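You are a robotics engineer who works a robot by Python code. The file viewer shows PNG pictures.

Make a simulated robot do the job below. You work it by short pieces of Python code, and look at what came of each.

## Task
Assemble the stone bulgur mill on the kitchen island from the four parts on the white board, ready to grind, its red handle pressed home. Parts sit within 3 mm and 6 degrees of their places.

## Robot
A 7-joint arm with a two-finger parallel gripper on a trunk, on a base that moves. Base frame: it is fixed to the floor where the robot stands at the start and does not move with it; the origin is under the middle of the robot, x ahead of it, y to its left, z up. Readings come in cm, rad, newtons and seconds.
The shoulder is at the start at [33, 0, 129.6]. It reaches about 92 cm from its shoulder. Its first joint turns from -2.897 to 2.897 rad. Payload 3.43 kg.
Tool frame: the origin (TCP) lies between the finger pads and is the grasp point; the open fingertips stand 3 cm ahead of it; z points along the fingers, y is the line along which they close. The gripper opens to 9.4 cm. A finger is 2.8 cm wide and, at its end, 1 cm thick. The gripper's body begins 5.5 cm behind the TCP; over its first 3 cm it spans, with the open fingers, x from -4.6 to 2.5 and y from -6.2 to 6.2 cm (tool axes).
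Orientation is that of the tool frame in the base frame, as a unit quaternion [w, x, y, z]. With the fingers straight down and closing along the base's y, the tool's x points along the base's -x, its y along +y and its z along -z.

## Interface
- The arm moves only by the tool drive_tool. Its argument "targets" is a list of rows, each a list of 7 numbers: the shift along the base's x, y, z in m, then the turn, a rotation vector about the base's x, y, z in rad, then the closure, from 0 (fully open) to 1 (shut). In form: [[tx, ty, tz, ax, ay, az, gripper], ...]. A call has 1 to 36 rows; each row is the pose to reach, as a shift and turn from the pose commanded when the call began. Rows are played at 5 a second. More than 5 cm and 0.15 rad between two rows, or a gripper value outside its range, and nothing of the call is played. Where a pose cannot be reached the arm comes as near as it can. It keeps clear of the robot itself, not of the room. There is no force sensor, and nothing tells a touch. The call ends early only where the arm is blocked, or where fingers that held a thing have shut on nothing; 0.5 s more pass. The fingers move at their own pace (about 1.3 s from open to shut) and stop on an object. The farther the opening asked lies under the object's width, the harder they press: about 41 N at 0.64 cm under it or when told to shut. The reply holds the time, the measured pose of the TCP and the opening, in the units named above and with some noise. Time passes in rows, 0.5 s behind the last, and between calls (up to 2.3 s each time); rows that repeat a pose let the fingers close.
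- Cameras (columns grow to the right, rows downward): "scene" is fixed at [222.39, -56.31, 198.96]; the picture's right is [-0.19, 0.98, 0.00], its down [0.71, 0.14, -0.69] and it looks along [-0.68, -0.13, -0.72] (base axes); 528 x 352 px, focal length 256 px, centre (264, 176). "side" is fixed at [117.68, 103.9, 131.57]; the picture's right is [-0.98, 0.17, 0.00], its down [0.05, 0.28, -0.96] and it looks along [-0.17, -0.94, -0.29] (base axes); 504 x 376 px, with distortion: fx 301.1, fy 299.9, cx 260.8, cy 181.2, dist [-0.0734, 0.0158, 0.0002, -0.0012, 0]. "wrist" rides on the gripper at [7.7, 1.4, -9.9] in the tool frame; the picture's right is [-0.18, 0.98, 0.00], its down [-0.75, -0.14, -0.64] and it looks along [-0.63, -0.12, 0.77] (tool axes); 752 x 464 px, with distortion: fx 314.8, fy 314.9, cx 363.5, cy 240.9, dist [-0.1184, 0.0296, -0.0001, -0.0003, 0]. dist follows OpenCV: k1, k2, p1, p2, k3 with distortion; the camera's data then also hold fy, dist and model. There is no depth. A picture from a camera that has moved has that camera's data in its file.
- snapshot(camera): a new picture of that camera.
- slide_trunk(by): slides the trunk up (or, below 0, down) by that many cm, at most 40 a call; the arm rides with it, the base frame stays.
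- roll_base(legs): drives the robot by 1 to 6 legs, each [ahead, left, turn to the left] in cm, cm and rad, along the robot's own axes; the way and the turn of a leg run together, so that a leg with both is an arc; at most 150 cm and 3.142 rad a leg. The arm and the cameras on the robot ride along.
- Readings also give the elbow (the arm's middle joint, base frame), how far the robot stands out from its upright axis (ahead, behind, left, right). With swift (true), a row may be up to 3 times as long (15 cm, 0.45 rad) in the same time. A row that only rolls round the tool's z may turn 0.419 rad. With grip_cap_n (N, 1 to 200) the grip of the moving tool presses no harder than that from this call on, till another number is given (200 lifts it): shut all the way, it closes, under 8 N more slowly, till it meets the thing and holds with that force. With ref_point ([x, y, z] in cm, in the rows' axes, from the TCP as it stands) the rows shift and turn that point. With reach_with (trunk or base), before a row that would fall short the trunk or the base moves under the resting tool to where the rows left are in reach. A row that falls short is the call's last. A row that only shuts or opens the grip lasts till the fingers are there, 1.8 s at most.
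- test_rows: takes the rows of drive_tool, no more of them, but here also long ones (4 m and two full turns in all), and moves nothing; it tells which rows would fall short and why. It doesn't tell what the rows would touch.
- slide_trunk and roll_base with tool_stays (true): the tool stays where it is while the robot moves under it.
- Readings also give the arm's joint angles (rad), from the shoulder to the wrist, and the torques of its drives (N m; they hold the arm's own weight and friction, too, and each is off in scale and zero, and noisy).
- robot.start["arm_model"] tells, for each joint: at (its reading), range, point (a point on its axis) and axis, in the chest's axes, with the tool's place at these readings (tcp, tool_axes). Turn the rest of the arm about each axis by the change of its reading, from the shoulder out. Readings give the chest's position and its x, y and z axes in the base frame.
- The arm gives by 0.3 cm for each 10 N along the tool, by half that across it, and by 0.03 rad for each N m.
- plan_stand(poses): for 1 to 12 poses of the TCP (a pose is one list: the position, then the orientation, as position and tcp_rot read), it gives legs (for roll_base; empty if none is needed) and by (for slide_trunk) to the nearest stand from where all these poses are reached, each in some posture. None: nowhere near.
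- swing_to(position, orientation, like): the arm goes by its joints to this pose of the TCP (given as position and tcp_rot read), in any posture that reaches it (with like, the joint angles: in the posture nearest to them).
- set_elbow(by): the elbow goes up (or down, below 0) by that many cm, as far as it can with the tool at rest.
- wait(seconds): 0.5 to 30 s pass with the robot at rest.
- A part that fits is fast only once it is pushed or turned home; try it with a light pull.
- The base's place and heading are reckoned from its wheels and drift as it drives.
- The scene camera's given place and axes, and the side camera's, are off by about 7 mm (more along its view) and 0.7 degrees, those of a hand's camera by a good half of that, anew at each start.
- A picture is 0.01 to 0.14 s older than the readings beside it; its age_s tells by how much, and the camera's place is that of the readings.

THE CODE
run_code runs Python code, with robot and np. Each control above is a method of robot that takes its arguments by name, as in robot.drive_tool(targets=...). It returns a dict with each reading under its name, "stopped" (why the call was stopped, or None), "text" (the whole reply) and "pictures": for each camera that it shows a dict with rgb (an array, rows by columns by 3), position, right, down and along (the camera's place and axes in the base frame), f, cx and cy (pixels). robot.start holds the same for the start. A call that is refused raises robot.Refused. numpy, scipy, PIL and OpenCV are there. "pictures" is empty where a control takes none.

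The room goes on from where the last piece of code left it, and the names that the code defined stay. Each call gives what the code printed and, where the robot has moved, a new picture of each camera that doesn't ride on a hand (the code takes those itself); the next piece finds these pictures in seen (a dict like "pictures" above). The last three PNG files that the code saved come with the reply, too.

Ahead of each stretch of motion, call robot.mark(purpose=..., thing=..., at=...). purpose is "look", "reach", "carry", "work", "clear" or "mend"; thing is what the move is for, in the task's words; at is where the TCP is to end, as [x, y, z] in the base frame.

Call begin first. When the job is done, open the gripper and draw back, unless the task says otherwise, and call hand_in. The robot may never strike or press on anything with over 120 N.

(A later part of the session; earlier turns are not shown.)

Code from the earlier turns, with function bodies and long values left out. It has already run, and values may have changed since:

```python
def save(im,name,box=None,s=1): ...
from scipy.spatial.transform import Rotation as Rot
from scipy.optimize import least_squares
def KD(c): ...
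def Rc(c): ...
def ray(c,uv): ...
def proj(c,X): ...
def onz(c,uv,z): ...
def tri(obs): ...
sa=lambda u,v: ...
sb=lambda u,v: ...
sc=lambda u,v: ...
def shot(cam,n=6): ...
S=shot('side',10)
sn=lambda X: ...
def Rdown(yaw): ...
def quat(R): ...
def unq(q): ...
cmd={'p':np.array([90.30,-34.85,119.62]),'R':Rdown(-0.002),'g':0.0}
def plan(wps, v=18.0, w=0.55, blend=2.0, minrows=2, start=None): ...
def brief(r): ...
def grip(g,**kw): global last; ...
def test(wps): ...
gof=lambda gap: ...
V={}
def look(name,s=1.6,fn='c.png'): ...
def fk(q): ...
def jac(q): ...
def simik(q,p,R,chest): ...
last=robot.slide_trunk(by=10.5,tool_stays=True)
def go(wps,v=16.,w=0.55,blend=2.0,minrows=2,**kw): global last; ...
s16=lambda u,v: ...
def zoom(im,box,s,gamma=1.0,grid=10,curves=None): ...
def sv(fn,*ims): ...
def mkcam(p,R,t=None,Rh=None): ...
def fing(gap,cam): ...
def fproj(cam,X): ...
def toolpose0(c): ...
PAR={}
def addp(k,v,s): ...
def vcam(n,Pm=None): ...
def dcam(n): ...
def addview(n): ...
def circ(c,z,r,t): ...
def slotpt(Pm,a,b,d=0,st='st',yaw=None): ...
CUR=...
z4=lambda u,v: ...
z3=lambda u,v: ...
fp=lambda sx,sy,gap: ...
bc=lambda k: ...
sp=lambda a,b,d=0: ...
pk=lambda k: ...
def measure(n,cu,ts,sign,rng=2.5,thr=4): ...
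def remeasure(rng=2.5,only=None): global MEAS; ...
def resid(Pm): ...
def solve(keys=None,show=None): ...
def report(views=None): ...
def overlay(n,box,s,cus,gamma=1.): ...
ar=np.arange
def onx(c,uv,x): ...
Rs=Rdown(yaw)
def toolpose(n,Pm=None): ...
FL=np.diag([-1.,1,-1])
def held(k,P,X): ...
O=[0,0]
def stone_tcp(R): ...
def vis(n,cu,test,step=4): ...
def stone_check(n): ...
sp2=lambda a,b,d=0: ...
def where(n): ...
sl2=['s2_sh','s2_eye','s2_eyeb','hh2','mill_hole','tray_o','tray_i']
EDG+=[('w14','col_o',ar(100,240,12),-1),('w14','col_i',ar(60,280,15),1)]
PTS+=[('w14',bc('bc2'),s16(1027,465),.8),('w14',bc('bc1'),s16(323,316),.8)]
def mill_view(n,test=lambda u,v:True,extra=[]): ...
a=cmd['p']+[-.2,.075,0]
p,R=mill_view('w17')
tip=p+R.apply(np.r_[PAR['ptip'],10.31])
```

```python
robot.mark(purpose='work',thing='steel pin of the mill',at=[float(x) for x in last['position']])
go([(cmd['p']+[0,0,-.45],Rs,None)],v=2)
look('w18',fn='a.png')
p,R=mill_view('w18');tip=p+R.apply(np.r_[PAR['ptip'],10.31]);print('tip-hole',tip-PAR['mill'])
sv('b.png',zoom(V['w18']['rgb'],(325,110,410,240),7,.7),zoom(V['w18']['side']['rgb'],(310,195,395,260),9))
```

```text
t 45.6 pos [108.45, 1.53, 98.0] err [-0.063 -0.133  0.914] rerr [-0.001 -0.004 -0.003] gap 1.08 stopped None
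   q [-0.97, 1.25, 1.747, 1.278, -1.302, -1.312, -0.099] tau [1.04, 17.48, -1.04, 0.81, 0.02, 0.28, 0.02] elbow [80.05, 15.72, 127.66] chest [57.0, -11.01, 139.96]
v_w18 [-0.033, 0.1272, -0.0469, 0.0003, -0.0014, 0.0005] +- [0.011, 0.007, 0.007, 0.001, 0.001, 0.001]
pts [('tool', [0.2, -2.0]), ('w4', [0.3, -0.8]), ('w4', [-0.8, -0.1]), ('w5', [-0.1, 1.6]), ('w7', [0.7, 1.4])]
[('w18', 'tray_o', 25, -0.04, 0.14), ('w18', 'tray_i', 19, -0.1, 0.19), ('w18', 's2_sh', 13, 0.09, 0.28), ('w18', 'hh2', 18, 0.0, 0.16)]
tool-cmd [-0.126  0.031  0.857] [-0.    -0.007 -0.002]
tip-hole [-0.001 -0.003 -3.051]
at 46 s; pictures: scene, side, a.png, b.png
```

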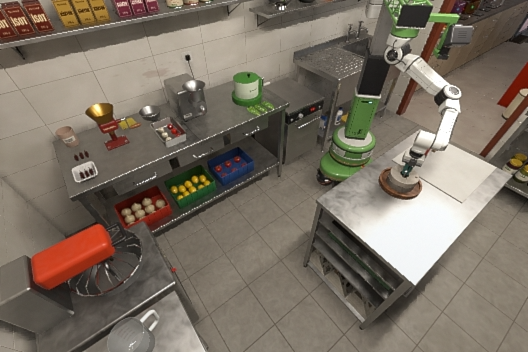

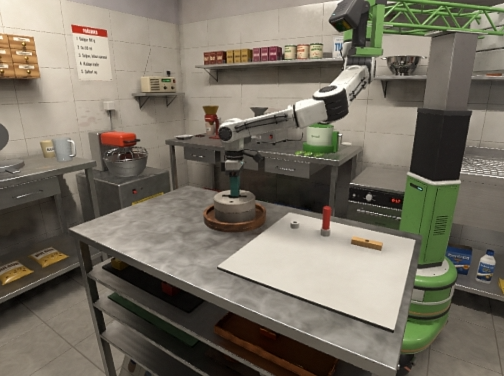

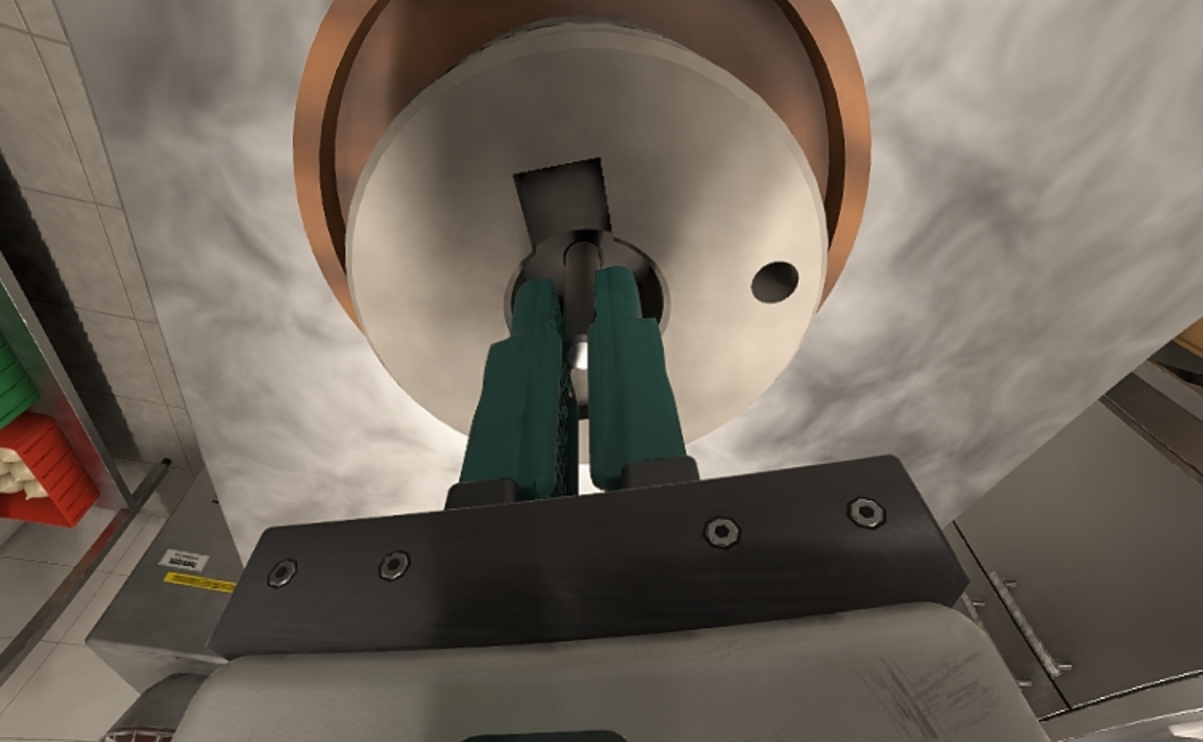

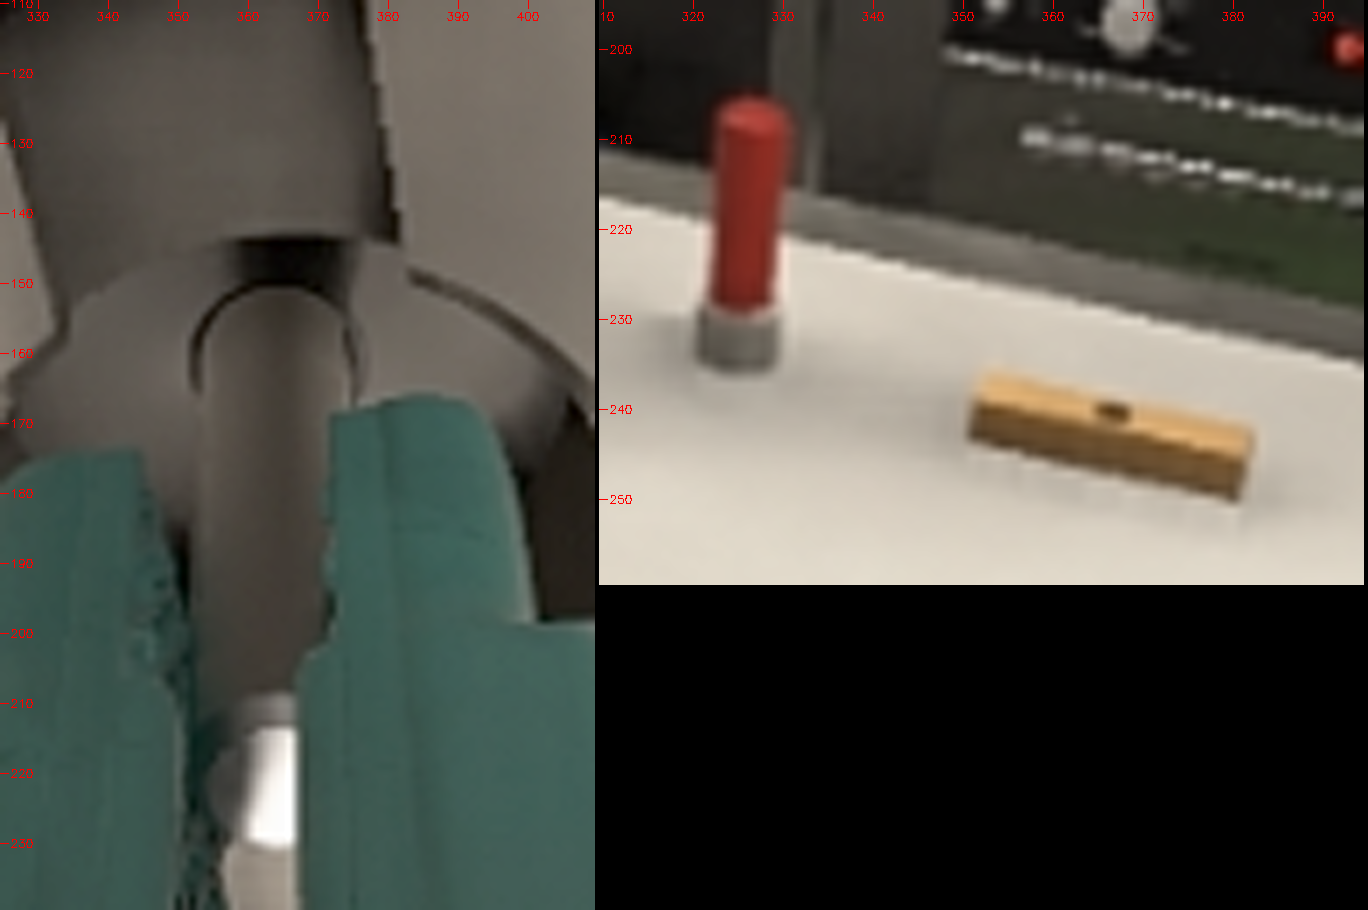

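```python
known=[(np.r_[PAR['bc1'],PAR['zb']],sa(497,163)),(np.r_[PAR['bc2'],PAR['zb']],sa(138,434)),(PAR['pin'],sa(527,113)),(PAR['mill'],sa(224,127)),(PAR['st'],sa(500,330)),(np.r_[PAR['hh'][:2],PAR['st'][2]],sa(499,385)),(PAR['col'][:3],sa(524,216))]
def scam(x):
    M=Rot.from_rotvec(x[3:]).apply(Rc(S));return dict(S,position=S['position']+x[:3],right=M[0],down=M[1],along=M[2])
s=least_squares(lambda x:np.r_[np.concatenate([(proj(scam(x),X)-uv)/.4 for X,uv in known]),x[:3]/.7,x[3:]/.012],np.zeros(6));print(s.x,np.round(s.fun[:14]*.4,1));SC=scam(s.x)
zb=PAR['zb'][0]
A,B=onz(SC,(350.2,243.2),zb),onz(SC,(380.8,250.6),zb);print(A,B,np.linalg.norm(A-B));by=np.arctan2(*(A-B)[[1,0]]);print(by)
bcn=(A+B)/2-1.05*np.array([-np.sin(by),np.cos(by),0]);print(bcn,[onz(SC,(366.6,240.2),zb+h) for h in(1.4,1.6,1.8)])
H=onz(SC,(324.8,234.4),zb);print(H,[proj(SC,H+[0,0,h]) for h in(2,2.5,9.5,10,10.5)])
Rb=Rdown(by)
robot.mark(purpose='clear',thing='steel pin of the mill',at=[108.5,1.6,101.5])
r=robot.drive_tool(targets=[[0,0,.004,0,0,0,gof(3.0)],[0,0,.007,0,0,0,gof(3.0)],[0,0,.007,0,0,0,gof(3.0)]]);cmd['p']=cmd['p']+[0,0,.7];cmd['g']=gof(3.0);last=r;brief(r)
```

```text
[-0.286  0.741 -0.68   0.003 -0.005 -0.007] [-0.  -0.1 -0.  -0.4  0.2  0.2 -0.2  0.3 -0.1  0.4  0.1  0.3  0.  -0.8]
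[75.644 28.497 85.862] [68.816 34.598 85.862] 9.156194027963563
-0.7291841240233262
[71.53  30.764 85.862] [array([71.151, 30.155, 87.262]), array([71.363, 30.496, 87.462]), array([71.575, 30.838, 87.662])]
[81.092 21.268 85.862] [array([325.181, 228.861]), array([325.276, 227.465]), array([326.619, 207.438]), array([326.716, 205.972]), array([326.812, 204.502])]
t 46.4 pos [108.42, 1.65, 97.86] err [-0.093 -0.013  0.074] rerr [ 0.     0.    -0.001] gap 2.97 stopped None
   q [-0.969, 1.248, 1.747, 1.278, -1.304, -1.318, -0.098] tau [-0.09, 23.85, -6.99, 2.49, -0.94, 0.0, 0.0] elbow [79.95, 15.74, 127.55] chest [57.19, -10.97, 139.89]
at 46 s; pictures: scene, side
```

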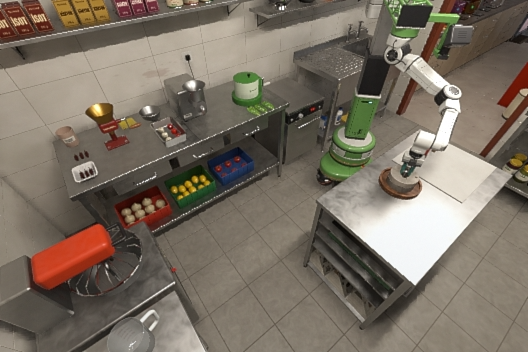

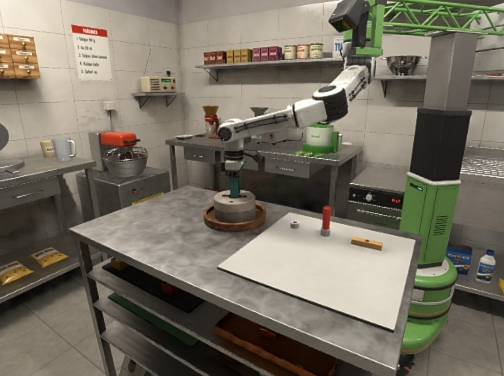

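```python
Rb=Rdown(-.72);B0=np.array([71.45,30.6,0])
robot.mark(purpose='reach',thing='wooden bridge of the mill',at=[71.45,30.6,89.8])
a=cmd['p'].copy()
go([(a+[0,0,5.2],Rs,None),(B0+[1,-.8,102.5],Rb,gof(4.6)),(B0+[0,0,94],Rb,None)],v=16,blend=1.3)
look('w19',fn='a.png')
sv('b.png',zoom(V['w19']['rgb'],(300,70,440,260),5),zoom(V['w19']['side']['rgb'],(335,200,395,260),9))
sv('c.png',zoom(V['w19']['side']['rgb'],(195,165,280,240),9))
```

```text
t 51.1 pos [71.37, 30.66, 93.97] err [-0.08  0.06 -0.03] rerr [-0.004  0.001 -0.004] gap 4.67 stopped None
   q [-2.058, 1.342, 2.037, 1.555, -1.325, -1.115, 1.114] tau [-0.54, 21.07, -6.5, 1.9, -0.81, 0.1, -0.03] elbow [43.43, 22.16, 129.8] chest [57.17, -10.96, 139.92]
at 51 s; pictures: scene, side, a.png, b.png, c.png
```

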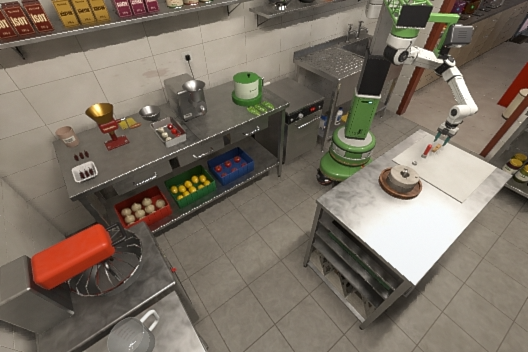

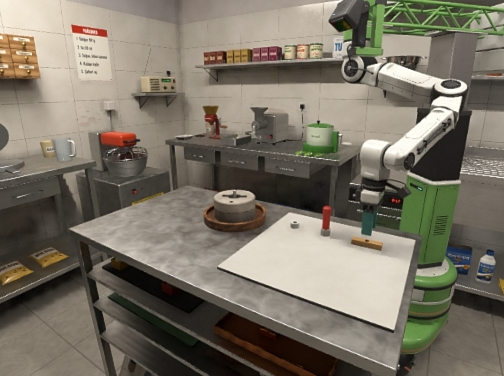

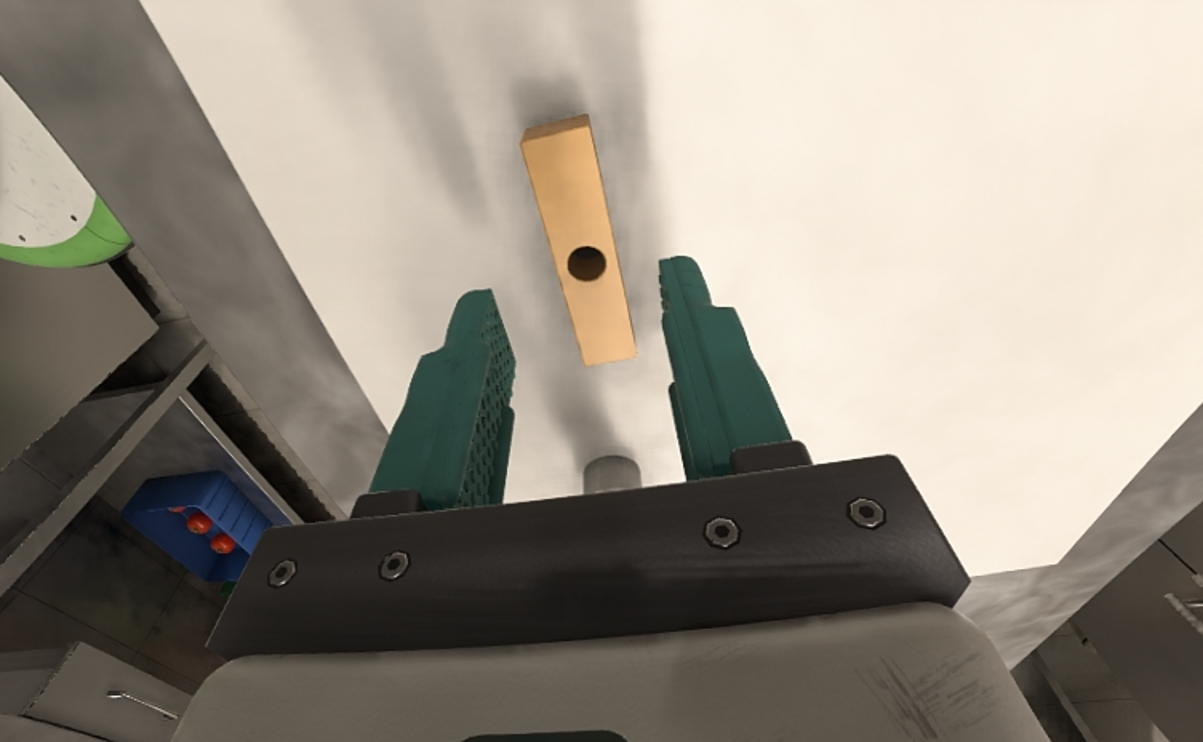

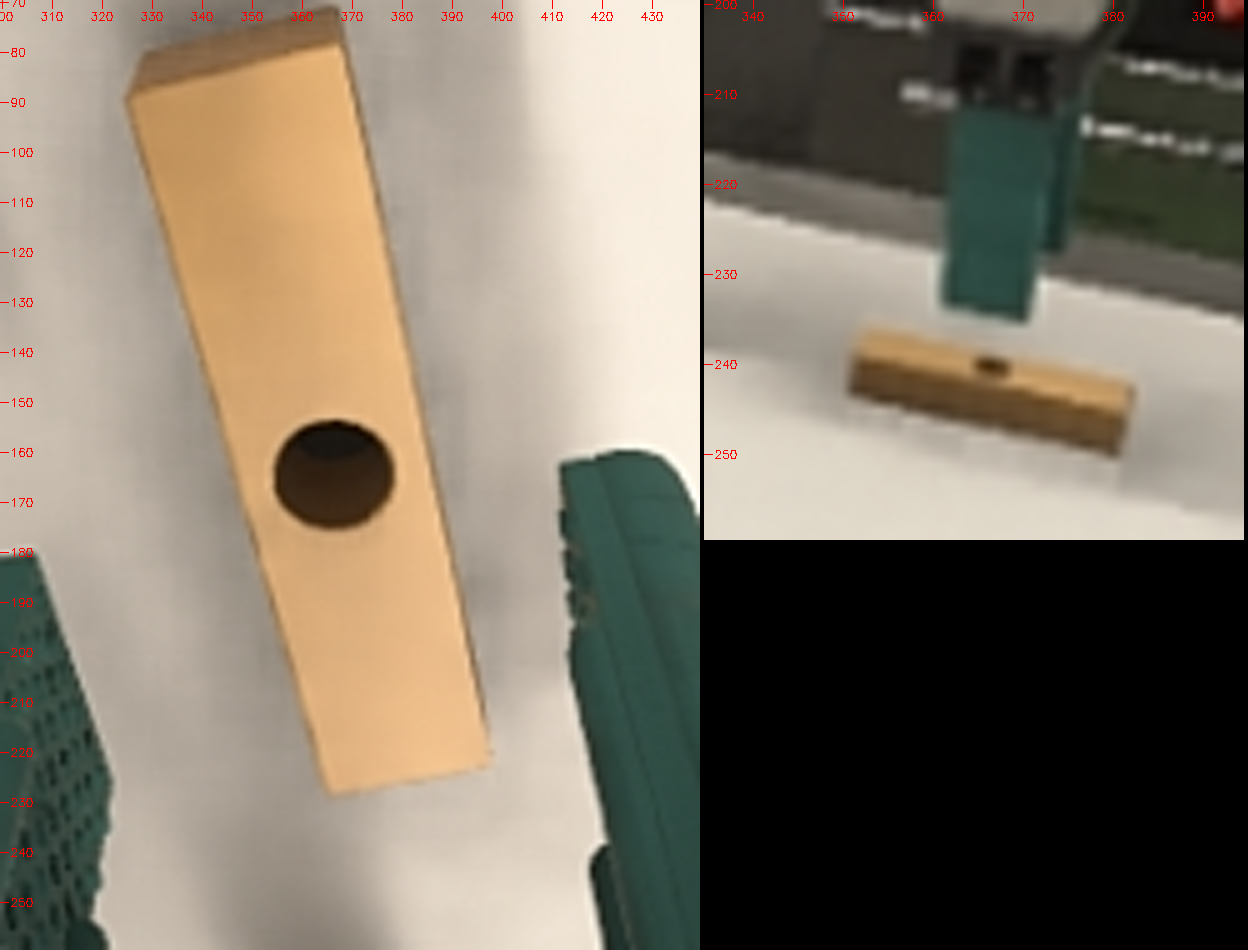

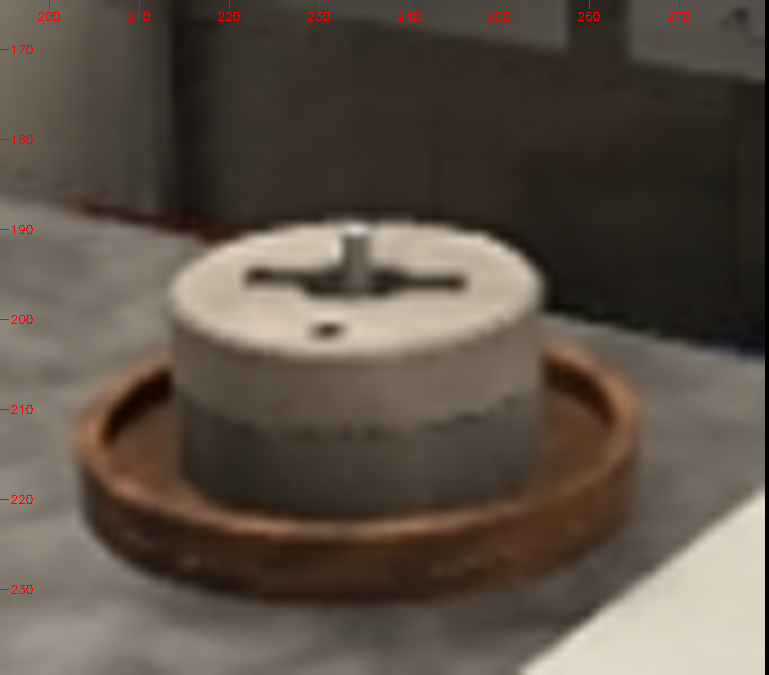

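```python
addview('w19')
addp('br',[71.45,30.6,-.70],np.array([1,1,.2]));addp('brS',[4.45,1.05,1.7,.7],.3)
def brl(P,a,b,c): return np.array([a*P['brS'][0],b*P['brS'][1],c*P['brS'][2]])
def brw(P,X): return np.r_[P['br'][:2],P['zb']]+Rot.from_euler('z',P['br'][2]).apply(X)
bp=lambda a,b,c:(lambda P:brw(P,brl(P,a,b,c)))
PTS+=[('w19',bp(-1,-1,1),(324.6,89.3),.5),('w19',bp(-1,1,1),(367.8,77.8),.5),('w19',bp(1,-1,1),(365.7,228.7),.5),('w19',bp(1,1,1),(397.8,222.6),.5),('w19',bp(-1,-1,0),(328.5,80.3),.6),('w19',bp(-1,1,0),(367.3,70.2),.6),('w19',bc('bc2'),s16(1058,564),1)]
CUR['br_h']=lambda P,t:brw(P,circ(O,P['brS'][2],P['brS'][3],t));CUR['br_hb']=lambda P,t:brw(P,circ(O,P['brC'][0],P['brS'][3],t));addp('brC',0,.3)
ks=['v_w19','br','brS','brC'];solve(ks,ks)
EDG+=[('w19','br_h',ar(0,360,15),1),('w19','br_hb',ar(-40,50,12),1)]
for it in range(2): remeasure(2,only=['w19']);solve(ks,ks if it else None)
report(['w19']);p,R=where('w19');print(R.inv().apply(brw(PAR,[0,0,0])-p))
sv('a.png',overlay('w19',(340,140,395,190),12,['br_h','br_hb'],.5))
print([proj(SC,brw(PAR,brl(PAR,*x))) for x in[(1,1,0),(1,1,1),(-1,1,0),(-1,1,1),(0,0,1)]])
```

```text
v_w19 [0.0003, -0.0223, 0.0055, -0.0001, -0.0002, -0.0009] +- [0.05, 0.047, 0.047, 0.001, 0.001, 0.001]
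br [71.5019, 30.7435, -0.6795] +- [0.062, 0.065, 0.003]
brS [4.4398, 1.0697, 1.8179, 0.7] +- [0.04, 0.013, 0.108, 0.3]
brC [0.0] +- [0.3]
v_w19 [0.0003, -0.0222, 0.0054, -0.0003, -0.0003, -0.0009] +- [0.05, 0.047, 0.047, 0.001, 0.001, 0.001]
br [71.4945, 30.7364, -0.6807] +- [0.059, 0.064, 0.003]
brS [4.4364, 1.0685, 1.8488, 0.6778] +- [0.038, 0.013, 0.097, 0.007]
brC [0.0736] +- [0.108]
pts [('tool', [0.2, -2.0]), ('w4', [0.3, -0.8]), ('w4', [-0.8, -0.1]), ('w5', [-0.1, 1.6]), ('w7', [0.7, 1.4])]
[('w19', 'br_h', 24, 0.0, 0.11), ('w19', 'br_hb', 7, -0.21, 0.62)]
tool-cmd [-0.077  0.053  0.04 ] [-0.005  0.001 -0.005]
[-0.018  0.178  8.177]
[array([350.695, 243.616]), array([351.236, 238.238]), array([380.653, 250.168]), array([381.415, 244.615]), array([366.689, 239.875])]
at 51 s; pictures: a.png
```

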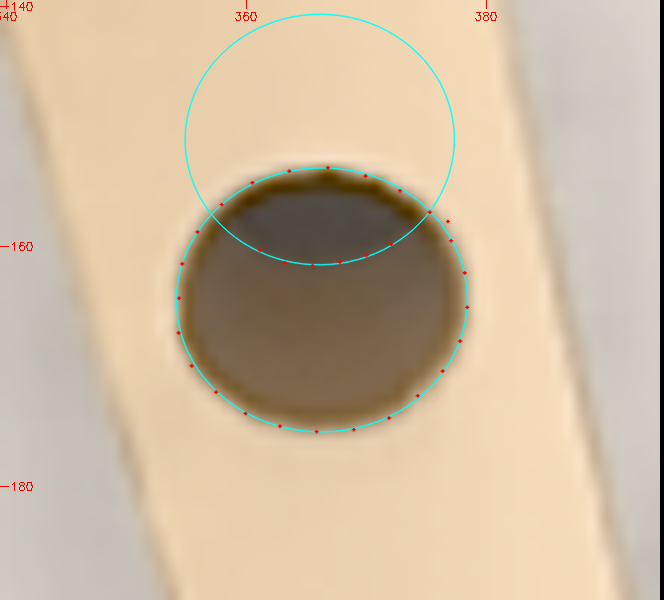

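```python
Rb=Rdown(PAR['br'][2]+.004)
bg=np.r_[PAR['br'][:2]+[.05,-.03],PAR['zb'][0]+1.82-.85+3-.06]
go([(bg+[0,0,2],Rb,None),(bg,Rb,None)],v=5,blend=.5)
grip(1.0)
look('w20',fn='a.png')
```

```text
t 53.0 pos [71.58, 30.86, 89.95] err [0.036 0.154 0.178] rerr [-0.004 -0.001 -0.002] gap 4.67 stopped None
   q [-2.026, 1.276, 2.072, 1.456, -1.299, -1.061, 1.1] tau [-0.37, 21.86, -6.13, 2.73, -0.79, 0.04, -0.03] elbow [44.8, 22.04, 127.16] chest [57.17, -10.96, 139.87]
t 54.5 pos [71.53, 30.69, 89.92] err [-0.014 -0.016  0.148] rerr [-0.004 -0.001 -0.002] gap 2.11 stopped None
   q [-2.028, 1.276, 2.072, 1.461, -1.297, -1.061, 1.096] tau [-0.62, 21.38, -6.12, 2.5, -0.77, 0.02, 0.07] elbow [44.51, 21.7, 127.45] chest [57.17, -10.96, 139.88]
at 55 s; pictures: scene, side, a.png
```

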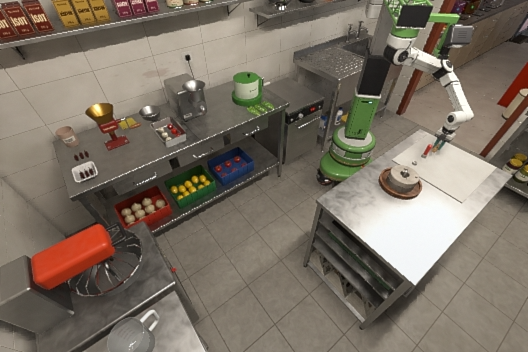

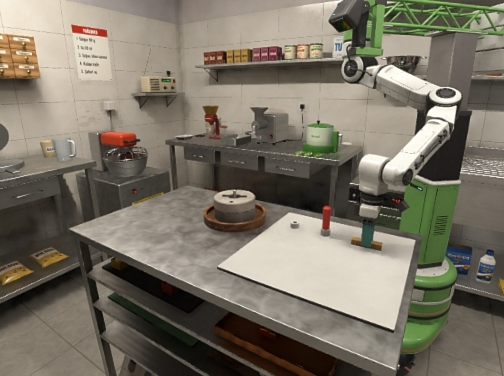

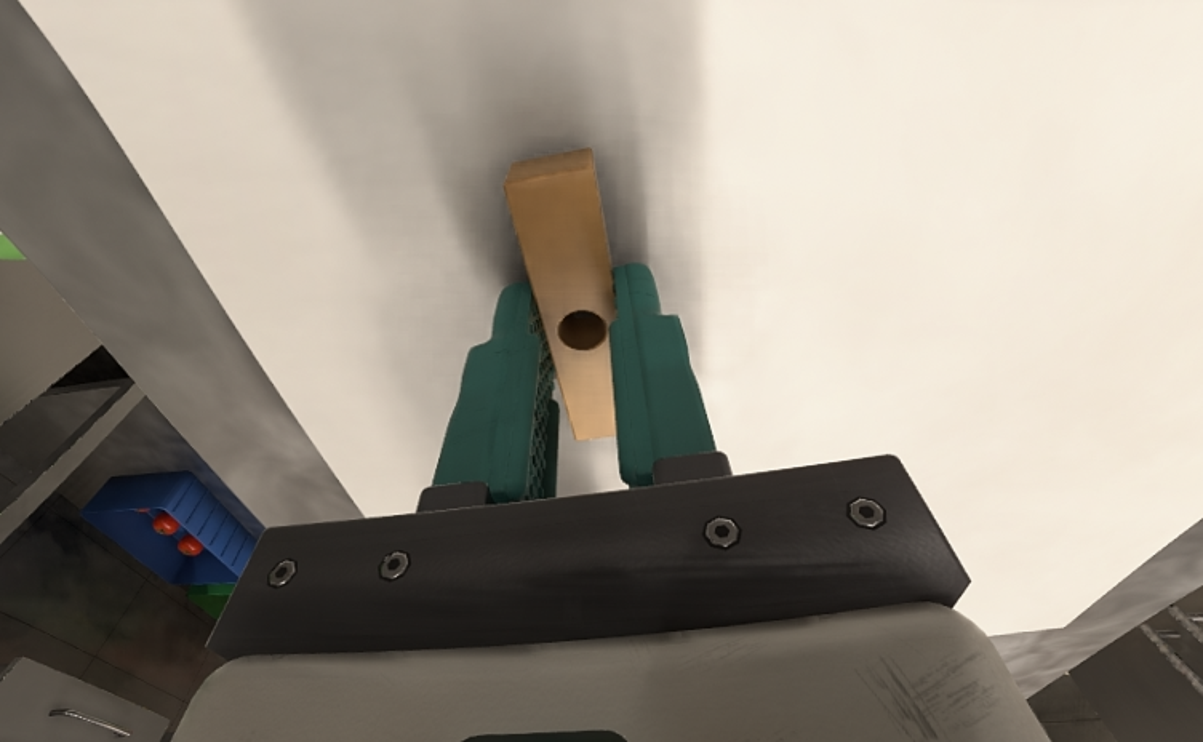

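```python
V['tool20']={'rgb':V['w20']['rgb']}
addp('hb',[0,0,last['position'][2]-PAR['zb'][0],0,0,0],np.array([.5,.1,.07,.005,.005,.02]))
hb=lambda a,b,c:(lambda P:held('hb',P,brl(P,a,b,c))[0])
PTS+=[('tool20',hb(-1,-1,1),s16(504,185),.7),('tool20',hb(-1,1,1),s16(594.5,166),.7),('tool20',hb(1,-1,1),s16(575.5,441),.7),('tool20',hb(-1,-1,0),s16(511.5,164.5),.7),('tool20',hb(-1,1,0),s16(593,147.5),.7),('tool20',hb(0,0,1),s16(582,330),.7)]
solve(['hb'])
CUR['hb_h']=lambda P,t:held('hb',P,circ(O,P['brS'][2],P['brS'][3],t))
EDG+=[('tool20','hb_h',ar(0,360,15),1)]
for it in range(2): remeasure(2,only=['tool20']);solve(['hb','br','brS','v_w19','brC'],['hb','brS'] if it else None)
report(['tool20'])
Rm=Rdown(PAR['s2'][3]+.003);tgt=np.r_[(PAR['s2'][:2]+PAR['mill'][:2])/2,PAR['s2'][2]-PAR['slot'][3]]
bt=tgt-Rm.apply(PAR['hb'][:3]);print(bt)
robot.mark(purpose='carry',thing='wooden bridge of the mill',at=bt.tolist())
a=cmd['p'].copy()
go([(np.r_[a[:2],102.6],Rb,None),(np.r_[bt[:2],102.6],Rm,None),(np.r_[bt[:2],101.2],Rm,None)],v=15,blend=1.1)
look('w21',fn='a.png')
sv('c.png',zoom(V['w21']['side']['rgb'],(205,160,265,225),12))
```

```text
hb [-0.0446, -0.0022, 4.0152, 0.0002, -0.0001, 0.0034] +- [0.044, 0.012, 0.048, 0.005, 0.004, 0.003]
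brS [4.4623, 1.081, 1.7785, 0.6866] +- [0.03, 0.01, 0.067, 0.005]
pts [('tool', [0.2, -2.0]), ('w4', [0.3, -0.8]), ('w4', [-0.8, -0.1]), ('w5', [-0.1, 1.6]), ('w7', [0.7, 1.4])]
[('tool20', 'hb_h', 24, -0.09, 0.21)]
[108.674   1.677  97.487]
t 59.6 pos [108.72, 1.52, 101.14] err [ 0.046 -0.157 -0.06 ] rerr [-0.    -0.002  0.001] gap 2.11 stopped None
   q [-0.977, 1.292, 1.71, 1.326, -1.326, -1.372, -0.122] tau [0.17, 23.2, -7.22, 2.35, -1.04, -0.03, 0.11] elbow [80.02, 16.56, 129.04] chest [57.16, -10.93, 139.81]
at 60 s; pictures: scene, side, a.png, c.png
```

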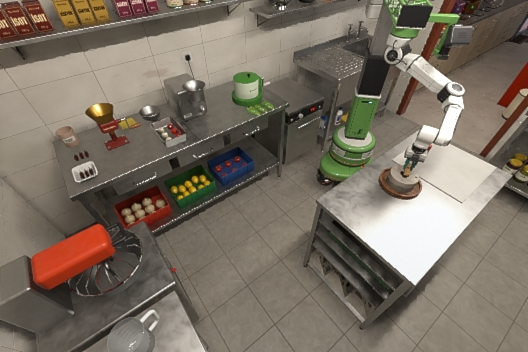

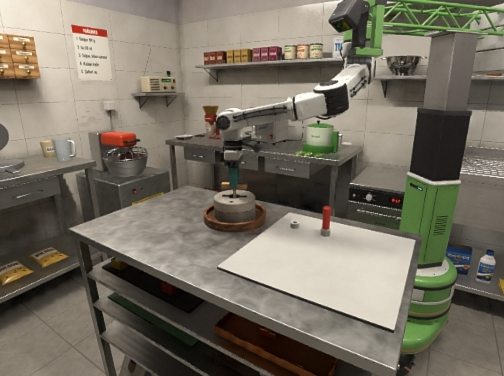

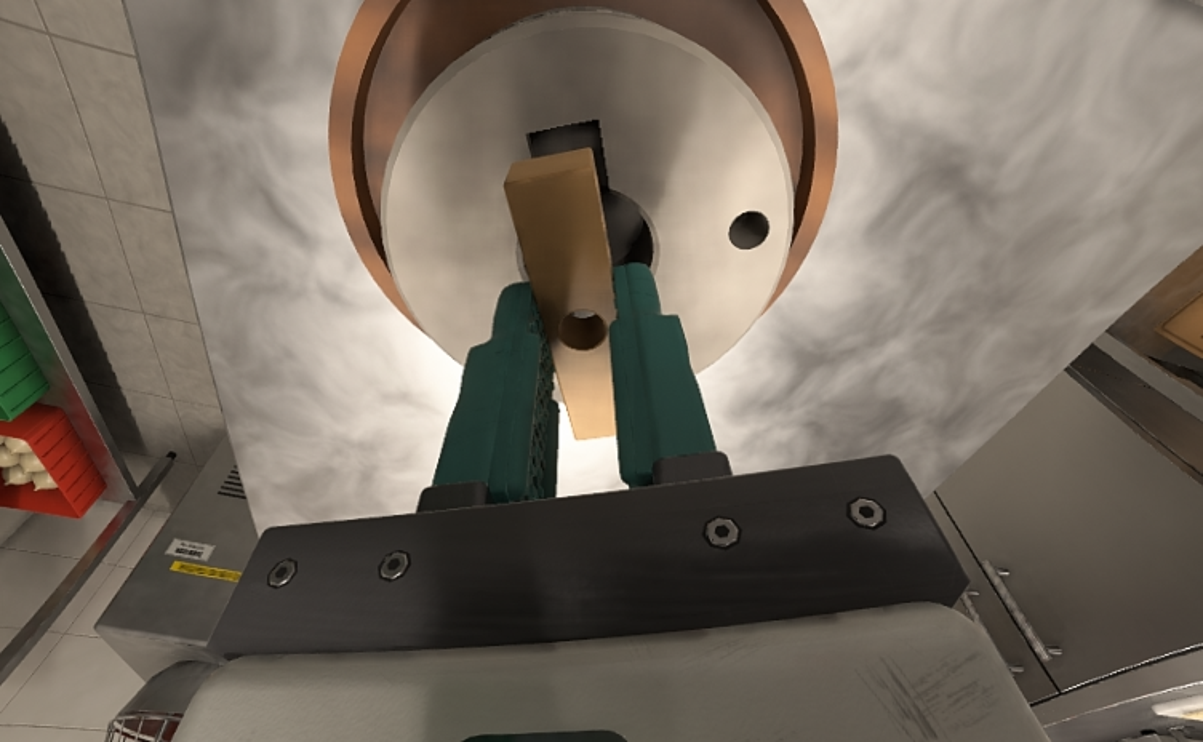

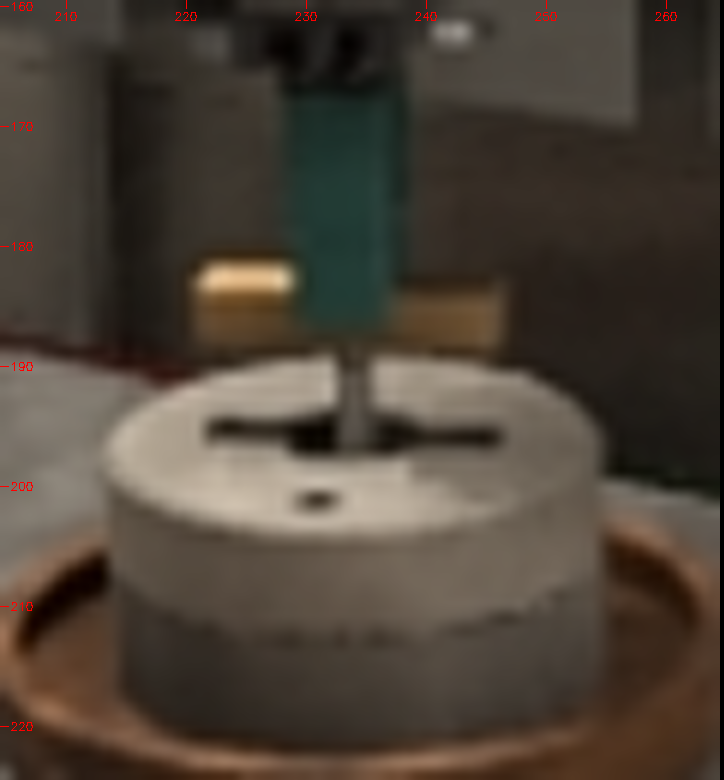

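```python
def bridge_check(n):
    p,R=mill_view(n);c=p+R.apply(PAR['hb'][:3]);e=R.apply(held('hb',PAR,[1,0,0])[0]-PAR['hb'][:3])
    Z=Rot.from_euler('z',-PAR['s2'][3])
    print('vs pin',c-PAR['mill'],'vs slot',c-PAR['s2'][:3],'slot frame',Z.apply(c-PAR['s2'][:3]),'yaw err',np.arctan2(e[1],e[0])-PAR['s2'][3],'pitch',e[2]);return c
c=bridge_check('w21')
cam=vcam('w21')
slot=np.array([sp2(*x)(PAR) for x in[(1,-1),(-1,-1),(-1,1),(1,1),(1,-1)]])
sv('a.png',zoom(V['w21']['rgb'],(305,60,420,230),6,.6,10,[(fproj(cam,slot),(0,255,255),1),(fproj(cam,circ(PAR['mill'],96.65,.45,ar(0,361,10))),(0,255,255),1)]),zoom(V['w21']['rgb'],(345,180,385,222),12,.7,10,[(fproj(cam,circ(PAR['mill'],96.65,.45,ar(0,361,10))),(0,255,255),1)]))
```

```text
v_w21 [-0.0489, 0.0429, 0.0988, 0.0007, 0.0005, -0.0002] +- [0.014, 0.01, 0.008, 0.001, 0.001, 0.001]
pts [('tool', [0.2, -2.0]), ('w4', [0.3, -0.8]), ('w4', [-0.8, -0.1]), ('w5', [-0.1, 1.6]), ('w7', [0.7, 1.4])]
[('w21', 'tray_o', 32, -0.06, 0.24), ('w21', 'tray_i', 23, -0.08, 0.29), ('w21', 's2_sh', 17, 0.1, 0.17), ('w21', 'hh2', 18, 0.03, 0.13)]
tool-cmd [-0.096 -0.142  0.139] [ 0.001 -0.003  0.   ]
vs pin [-0.051 -0.104  6.639] vs slot [-0.119 -0.173  3.062] slot frame [-0.067 -0.199  3.062] yaw err -7.273368521798496e-06 pitch 0.0023612740179364514
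at 60 s; pictures: a.png
```

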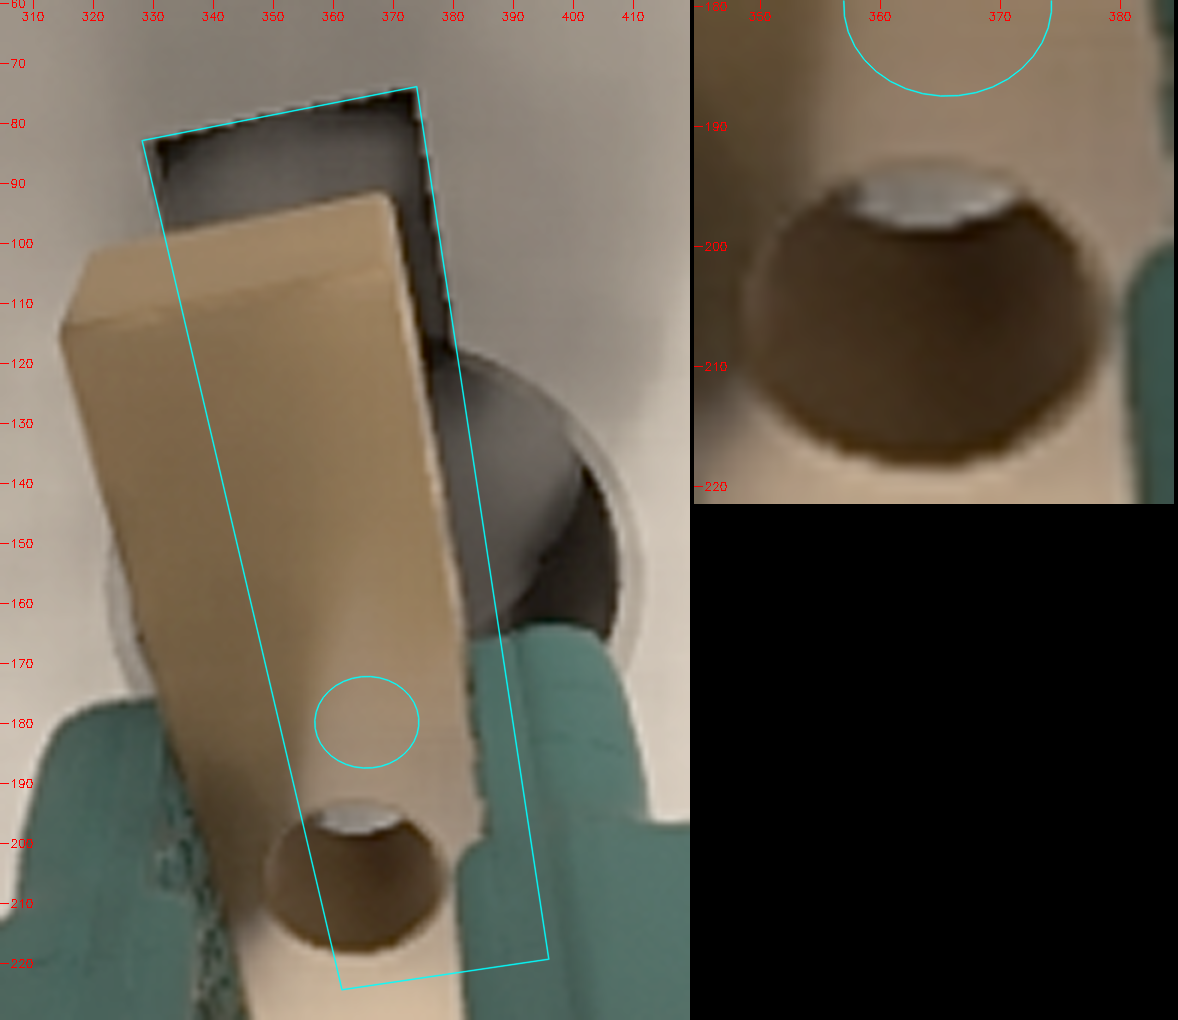

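```python
a=cmd['p']+[.08,.10,0]
go([(a+[0,0,-.4],Rm,None),(a+[0,0,-2.72],Rm,None)],v=2.2,blend=.1)
look('w22',fn='a.png')
c=bridge_check('w22')
cam=vcam('w22')
sv('b.png',zoom(V['w22']['rgb'],(305,60,420,230),6,.6,10,[(fproj(cam,slot),(0,255,255),1),(fproj(cam,circ(PAR['mill'],96.65,.45,ar(0,361,10))),(0,255,255),1)]),zoom(V['w22']['side']['rgb'],(205,160,265,225),9))
```

```text
t 61.7 pos [108.7, 1.77, 98.6] err [-0.054 -0.007  0.12 ] rerr [-0.    -0.002 -0.001] gap 2.11 stopped None
   q [-0.97, 1.25, 1.723, 1.281, -1.297, -1.339, -0.096] tau [-0.19, 23.04, -6.95, 2.28, -0.92, 0.1, 0.07] elbow [80.13, 15.82, 127.43] chest [57.16, -10.92, 139.81]
v_w22 [-0.0243, -0.0182, 0.0008, 0.001, -0.0014, 0.0005] +- [0.012, 0.008, 0.007, 0.001, 0.001, 0.001]
pts [('tool', [0.2, -2.0]), ('w4', [0.3, -0.8]), ('w4', [-0.8, -0.1]), ('w5', [-0.1, 1.6]), ('w7', [0.7, 1.4])]
[('w22', 'tray_o', 27, -0.08, 0.28), ('w22', 'tray_i', 19, -0.04, 0.14), ('w22', 's2_sh', 15, 0.19, 0.39), ('w22', 'hh2', 18, 0.02, 0.07)]
tool-cmd [-0.114 -0.071  0.19 ] [ 0.001 -0.002 -0.   ]
vs pin [0.009 0.066 3.969] vs slot [-0.059 -0.003  0.392] slot frame [-0.055 -0.019  0.392] yaw err -0.0006376249273151169 pitch 0.002152201728725951
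at 62 s; pictures: scene, side, a.png, b.png
```

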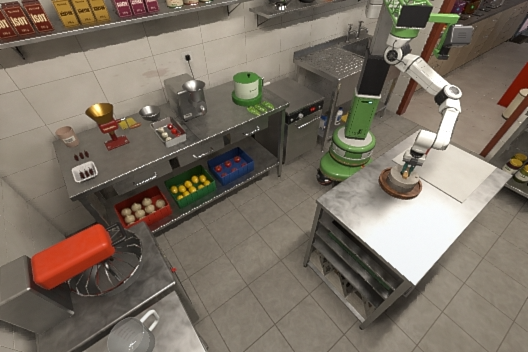

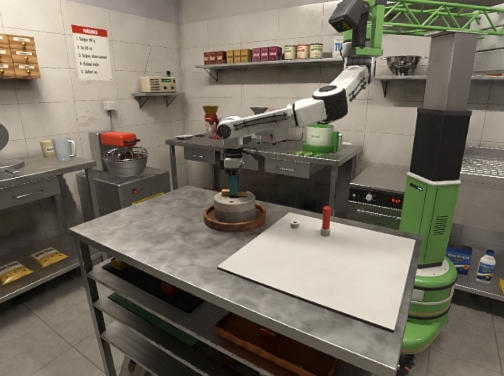

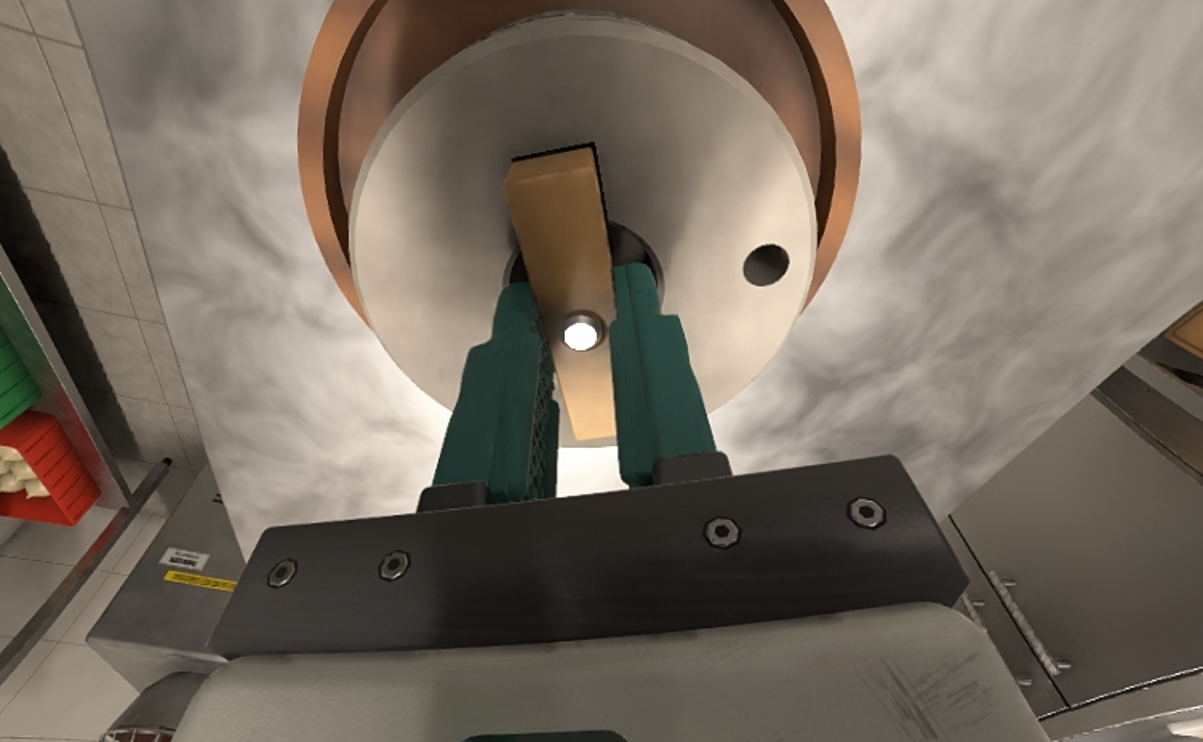

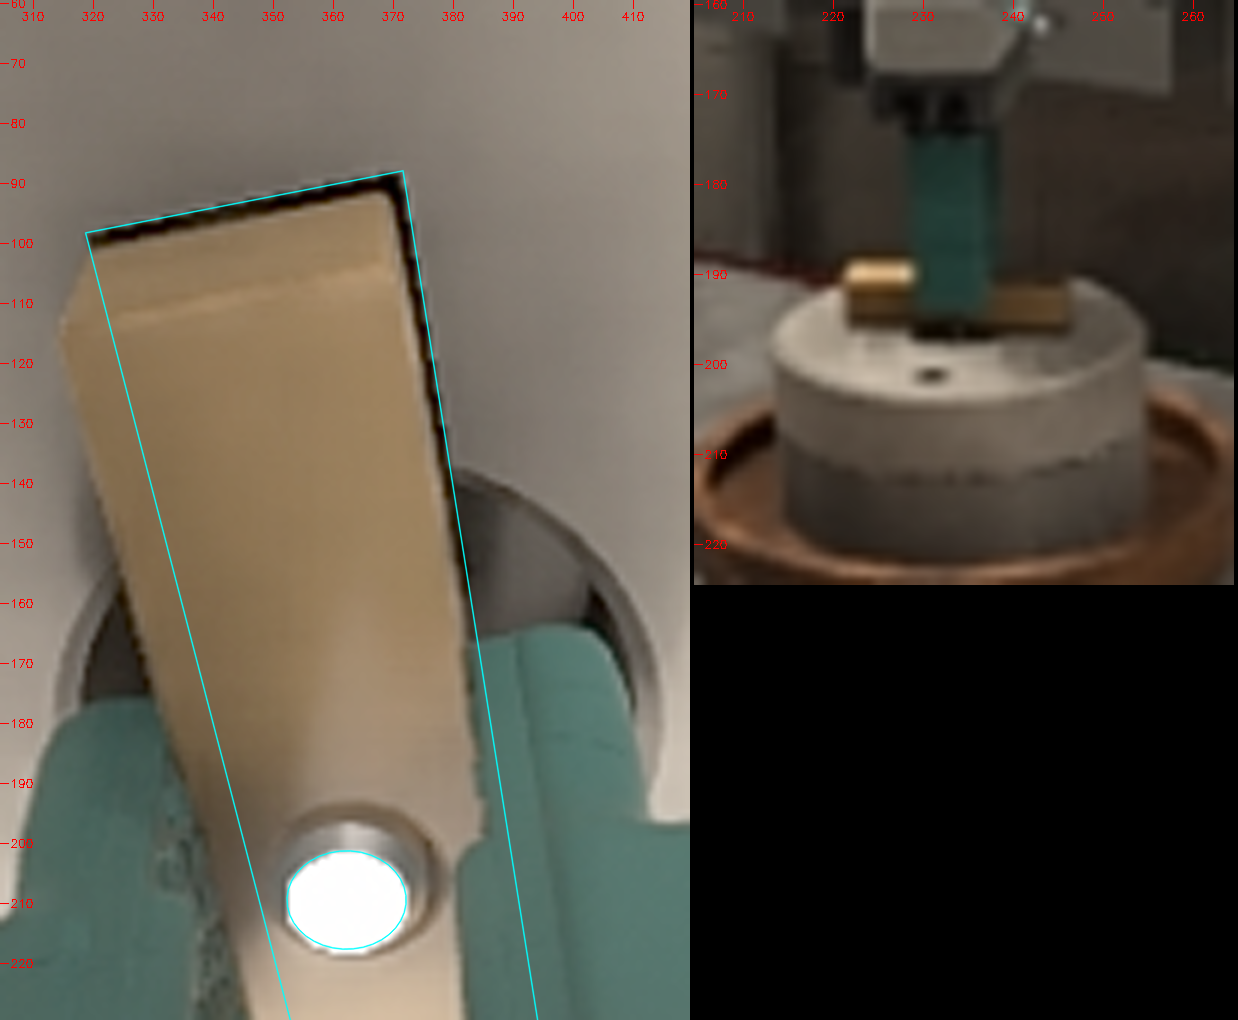

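```python
a=cmd['p']+[.045,-.01,0]
go([(a+[0,0,-.2],Rm,None),(a+[0,0,-1.38],Rm,None)],v=1.6,blend=.05)
look('w23',fn='a.png')
c=bridge_check('w23')
cam=vcam('w23')
sv('b.png',zoom(V['w23']['rgb'],(305,70,420,245),6,.6,10,[(fproj(cam,slot),(0,255,255),1),(fproj(cam,circ(PAR['mill'],96.65,.45,ar(0,361,10))),(0,255,255),1)]),zoom(V['w23']['side']['rgb'],(205,160,265,225),9))
```

```text
t 63.2 pos [108.73, 1.64, 97.4] err [-0.069 -0.127  0.3  ] rerr [-0.004  0.001  0.003] gap 2.11 stopped None
   q [-0.962, 1.239, 1.74, 1.251, -1.302, -1.312, -0.084] tau [-0.7, 20.8, -4.15, 0.52, 0.14, 0.26, 0.03] elbow [80.4, 15.38, 127.12] chest [57.26, -10.9, 140.03]
v_w23 [0.0003, 0.0687, 0.0486, 0.0012, -0.0013, -0.0002] +- [0.011, 0.007, 0.007, 0.001, 0.001, 0.001]
pts [('tool', [0.2, -2.0]), ('w4', [0.3, -0.8]), ('w4', [-0.8, -0.1]), ('w5', [-0.1, 1.6]), ('w7', [0.7, 1.4])]
[('w23', 'tray_o', 24, -0.03, 0.14), ('w23', 'tray_i', 19, -0.08, 0.22), ('w23', 's2_sh', 13, 0.13, 0.29), ('w23', 'hh2', 18, -0.02, 0.1)]
tool-cmd [-0.117 -0.024  0.451] [-0.003 -0.     0.001]
vs pin [0.042 0.09  2.85 ] vs slot [-0.025  0.021 -0.727] slot frame [-0.03   0.014 -0.727] yaw err 0.0006791052025871269 pitch 0.0008414992513706849
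at 63 s; pictures: scene, side, a.png, b.png
```

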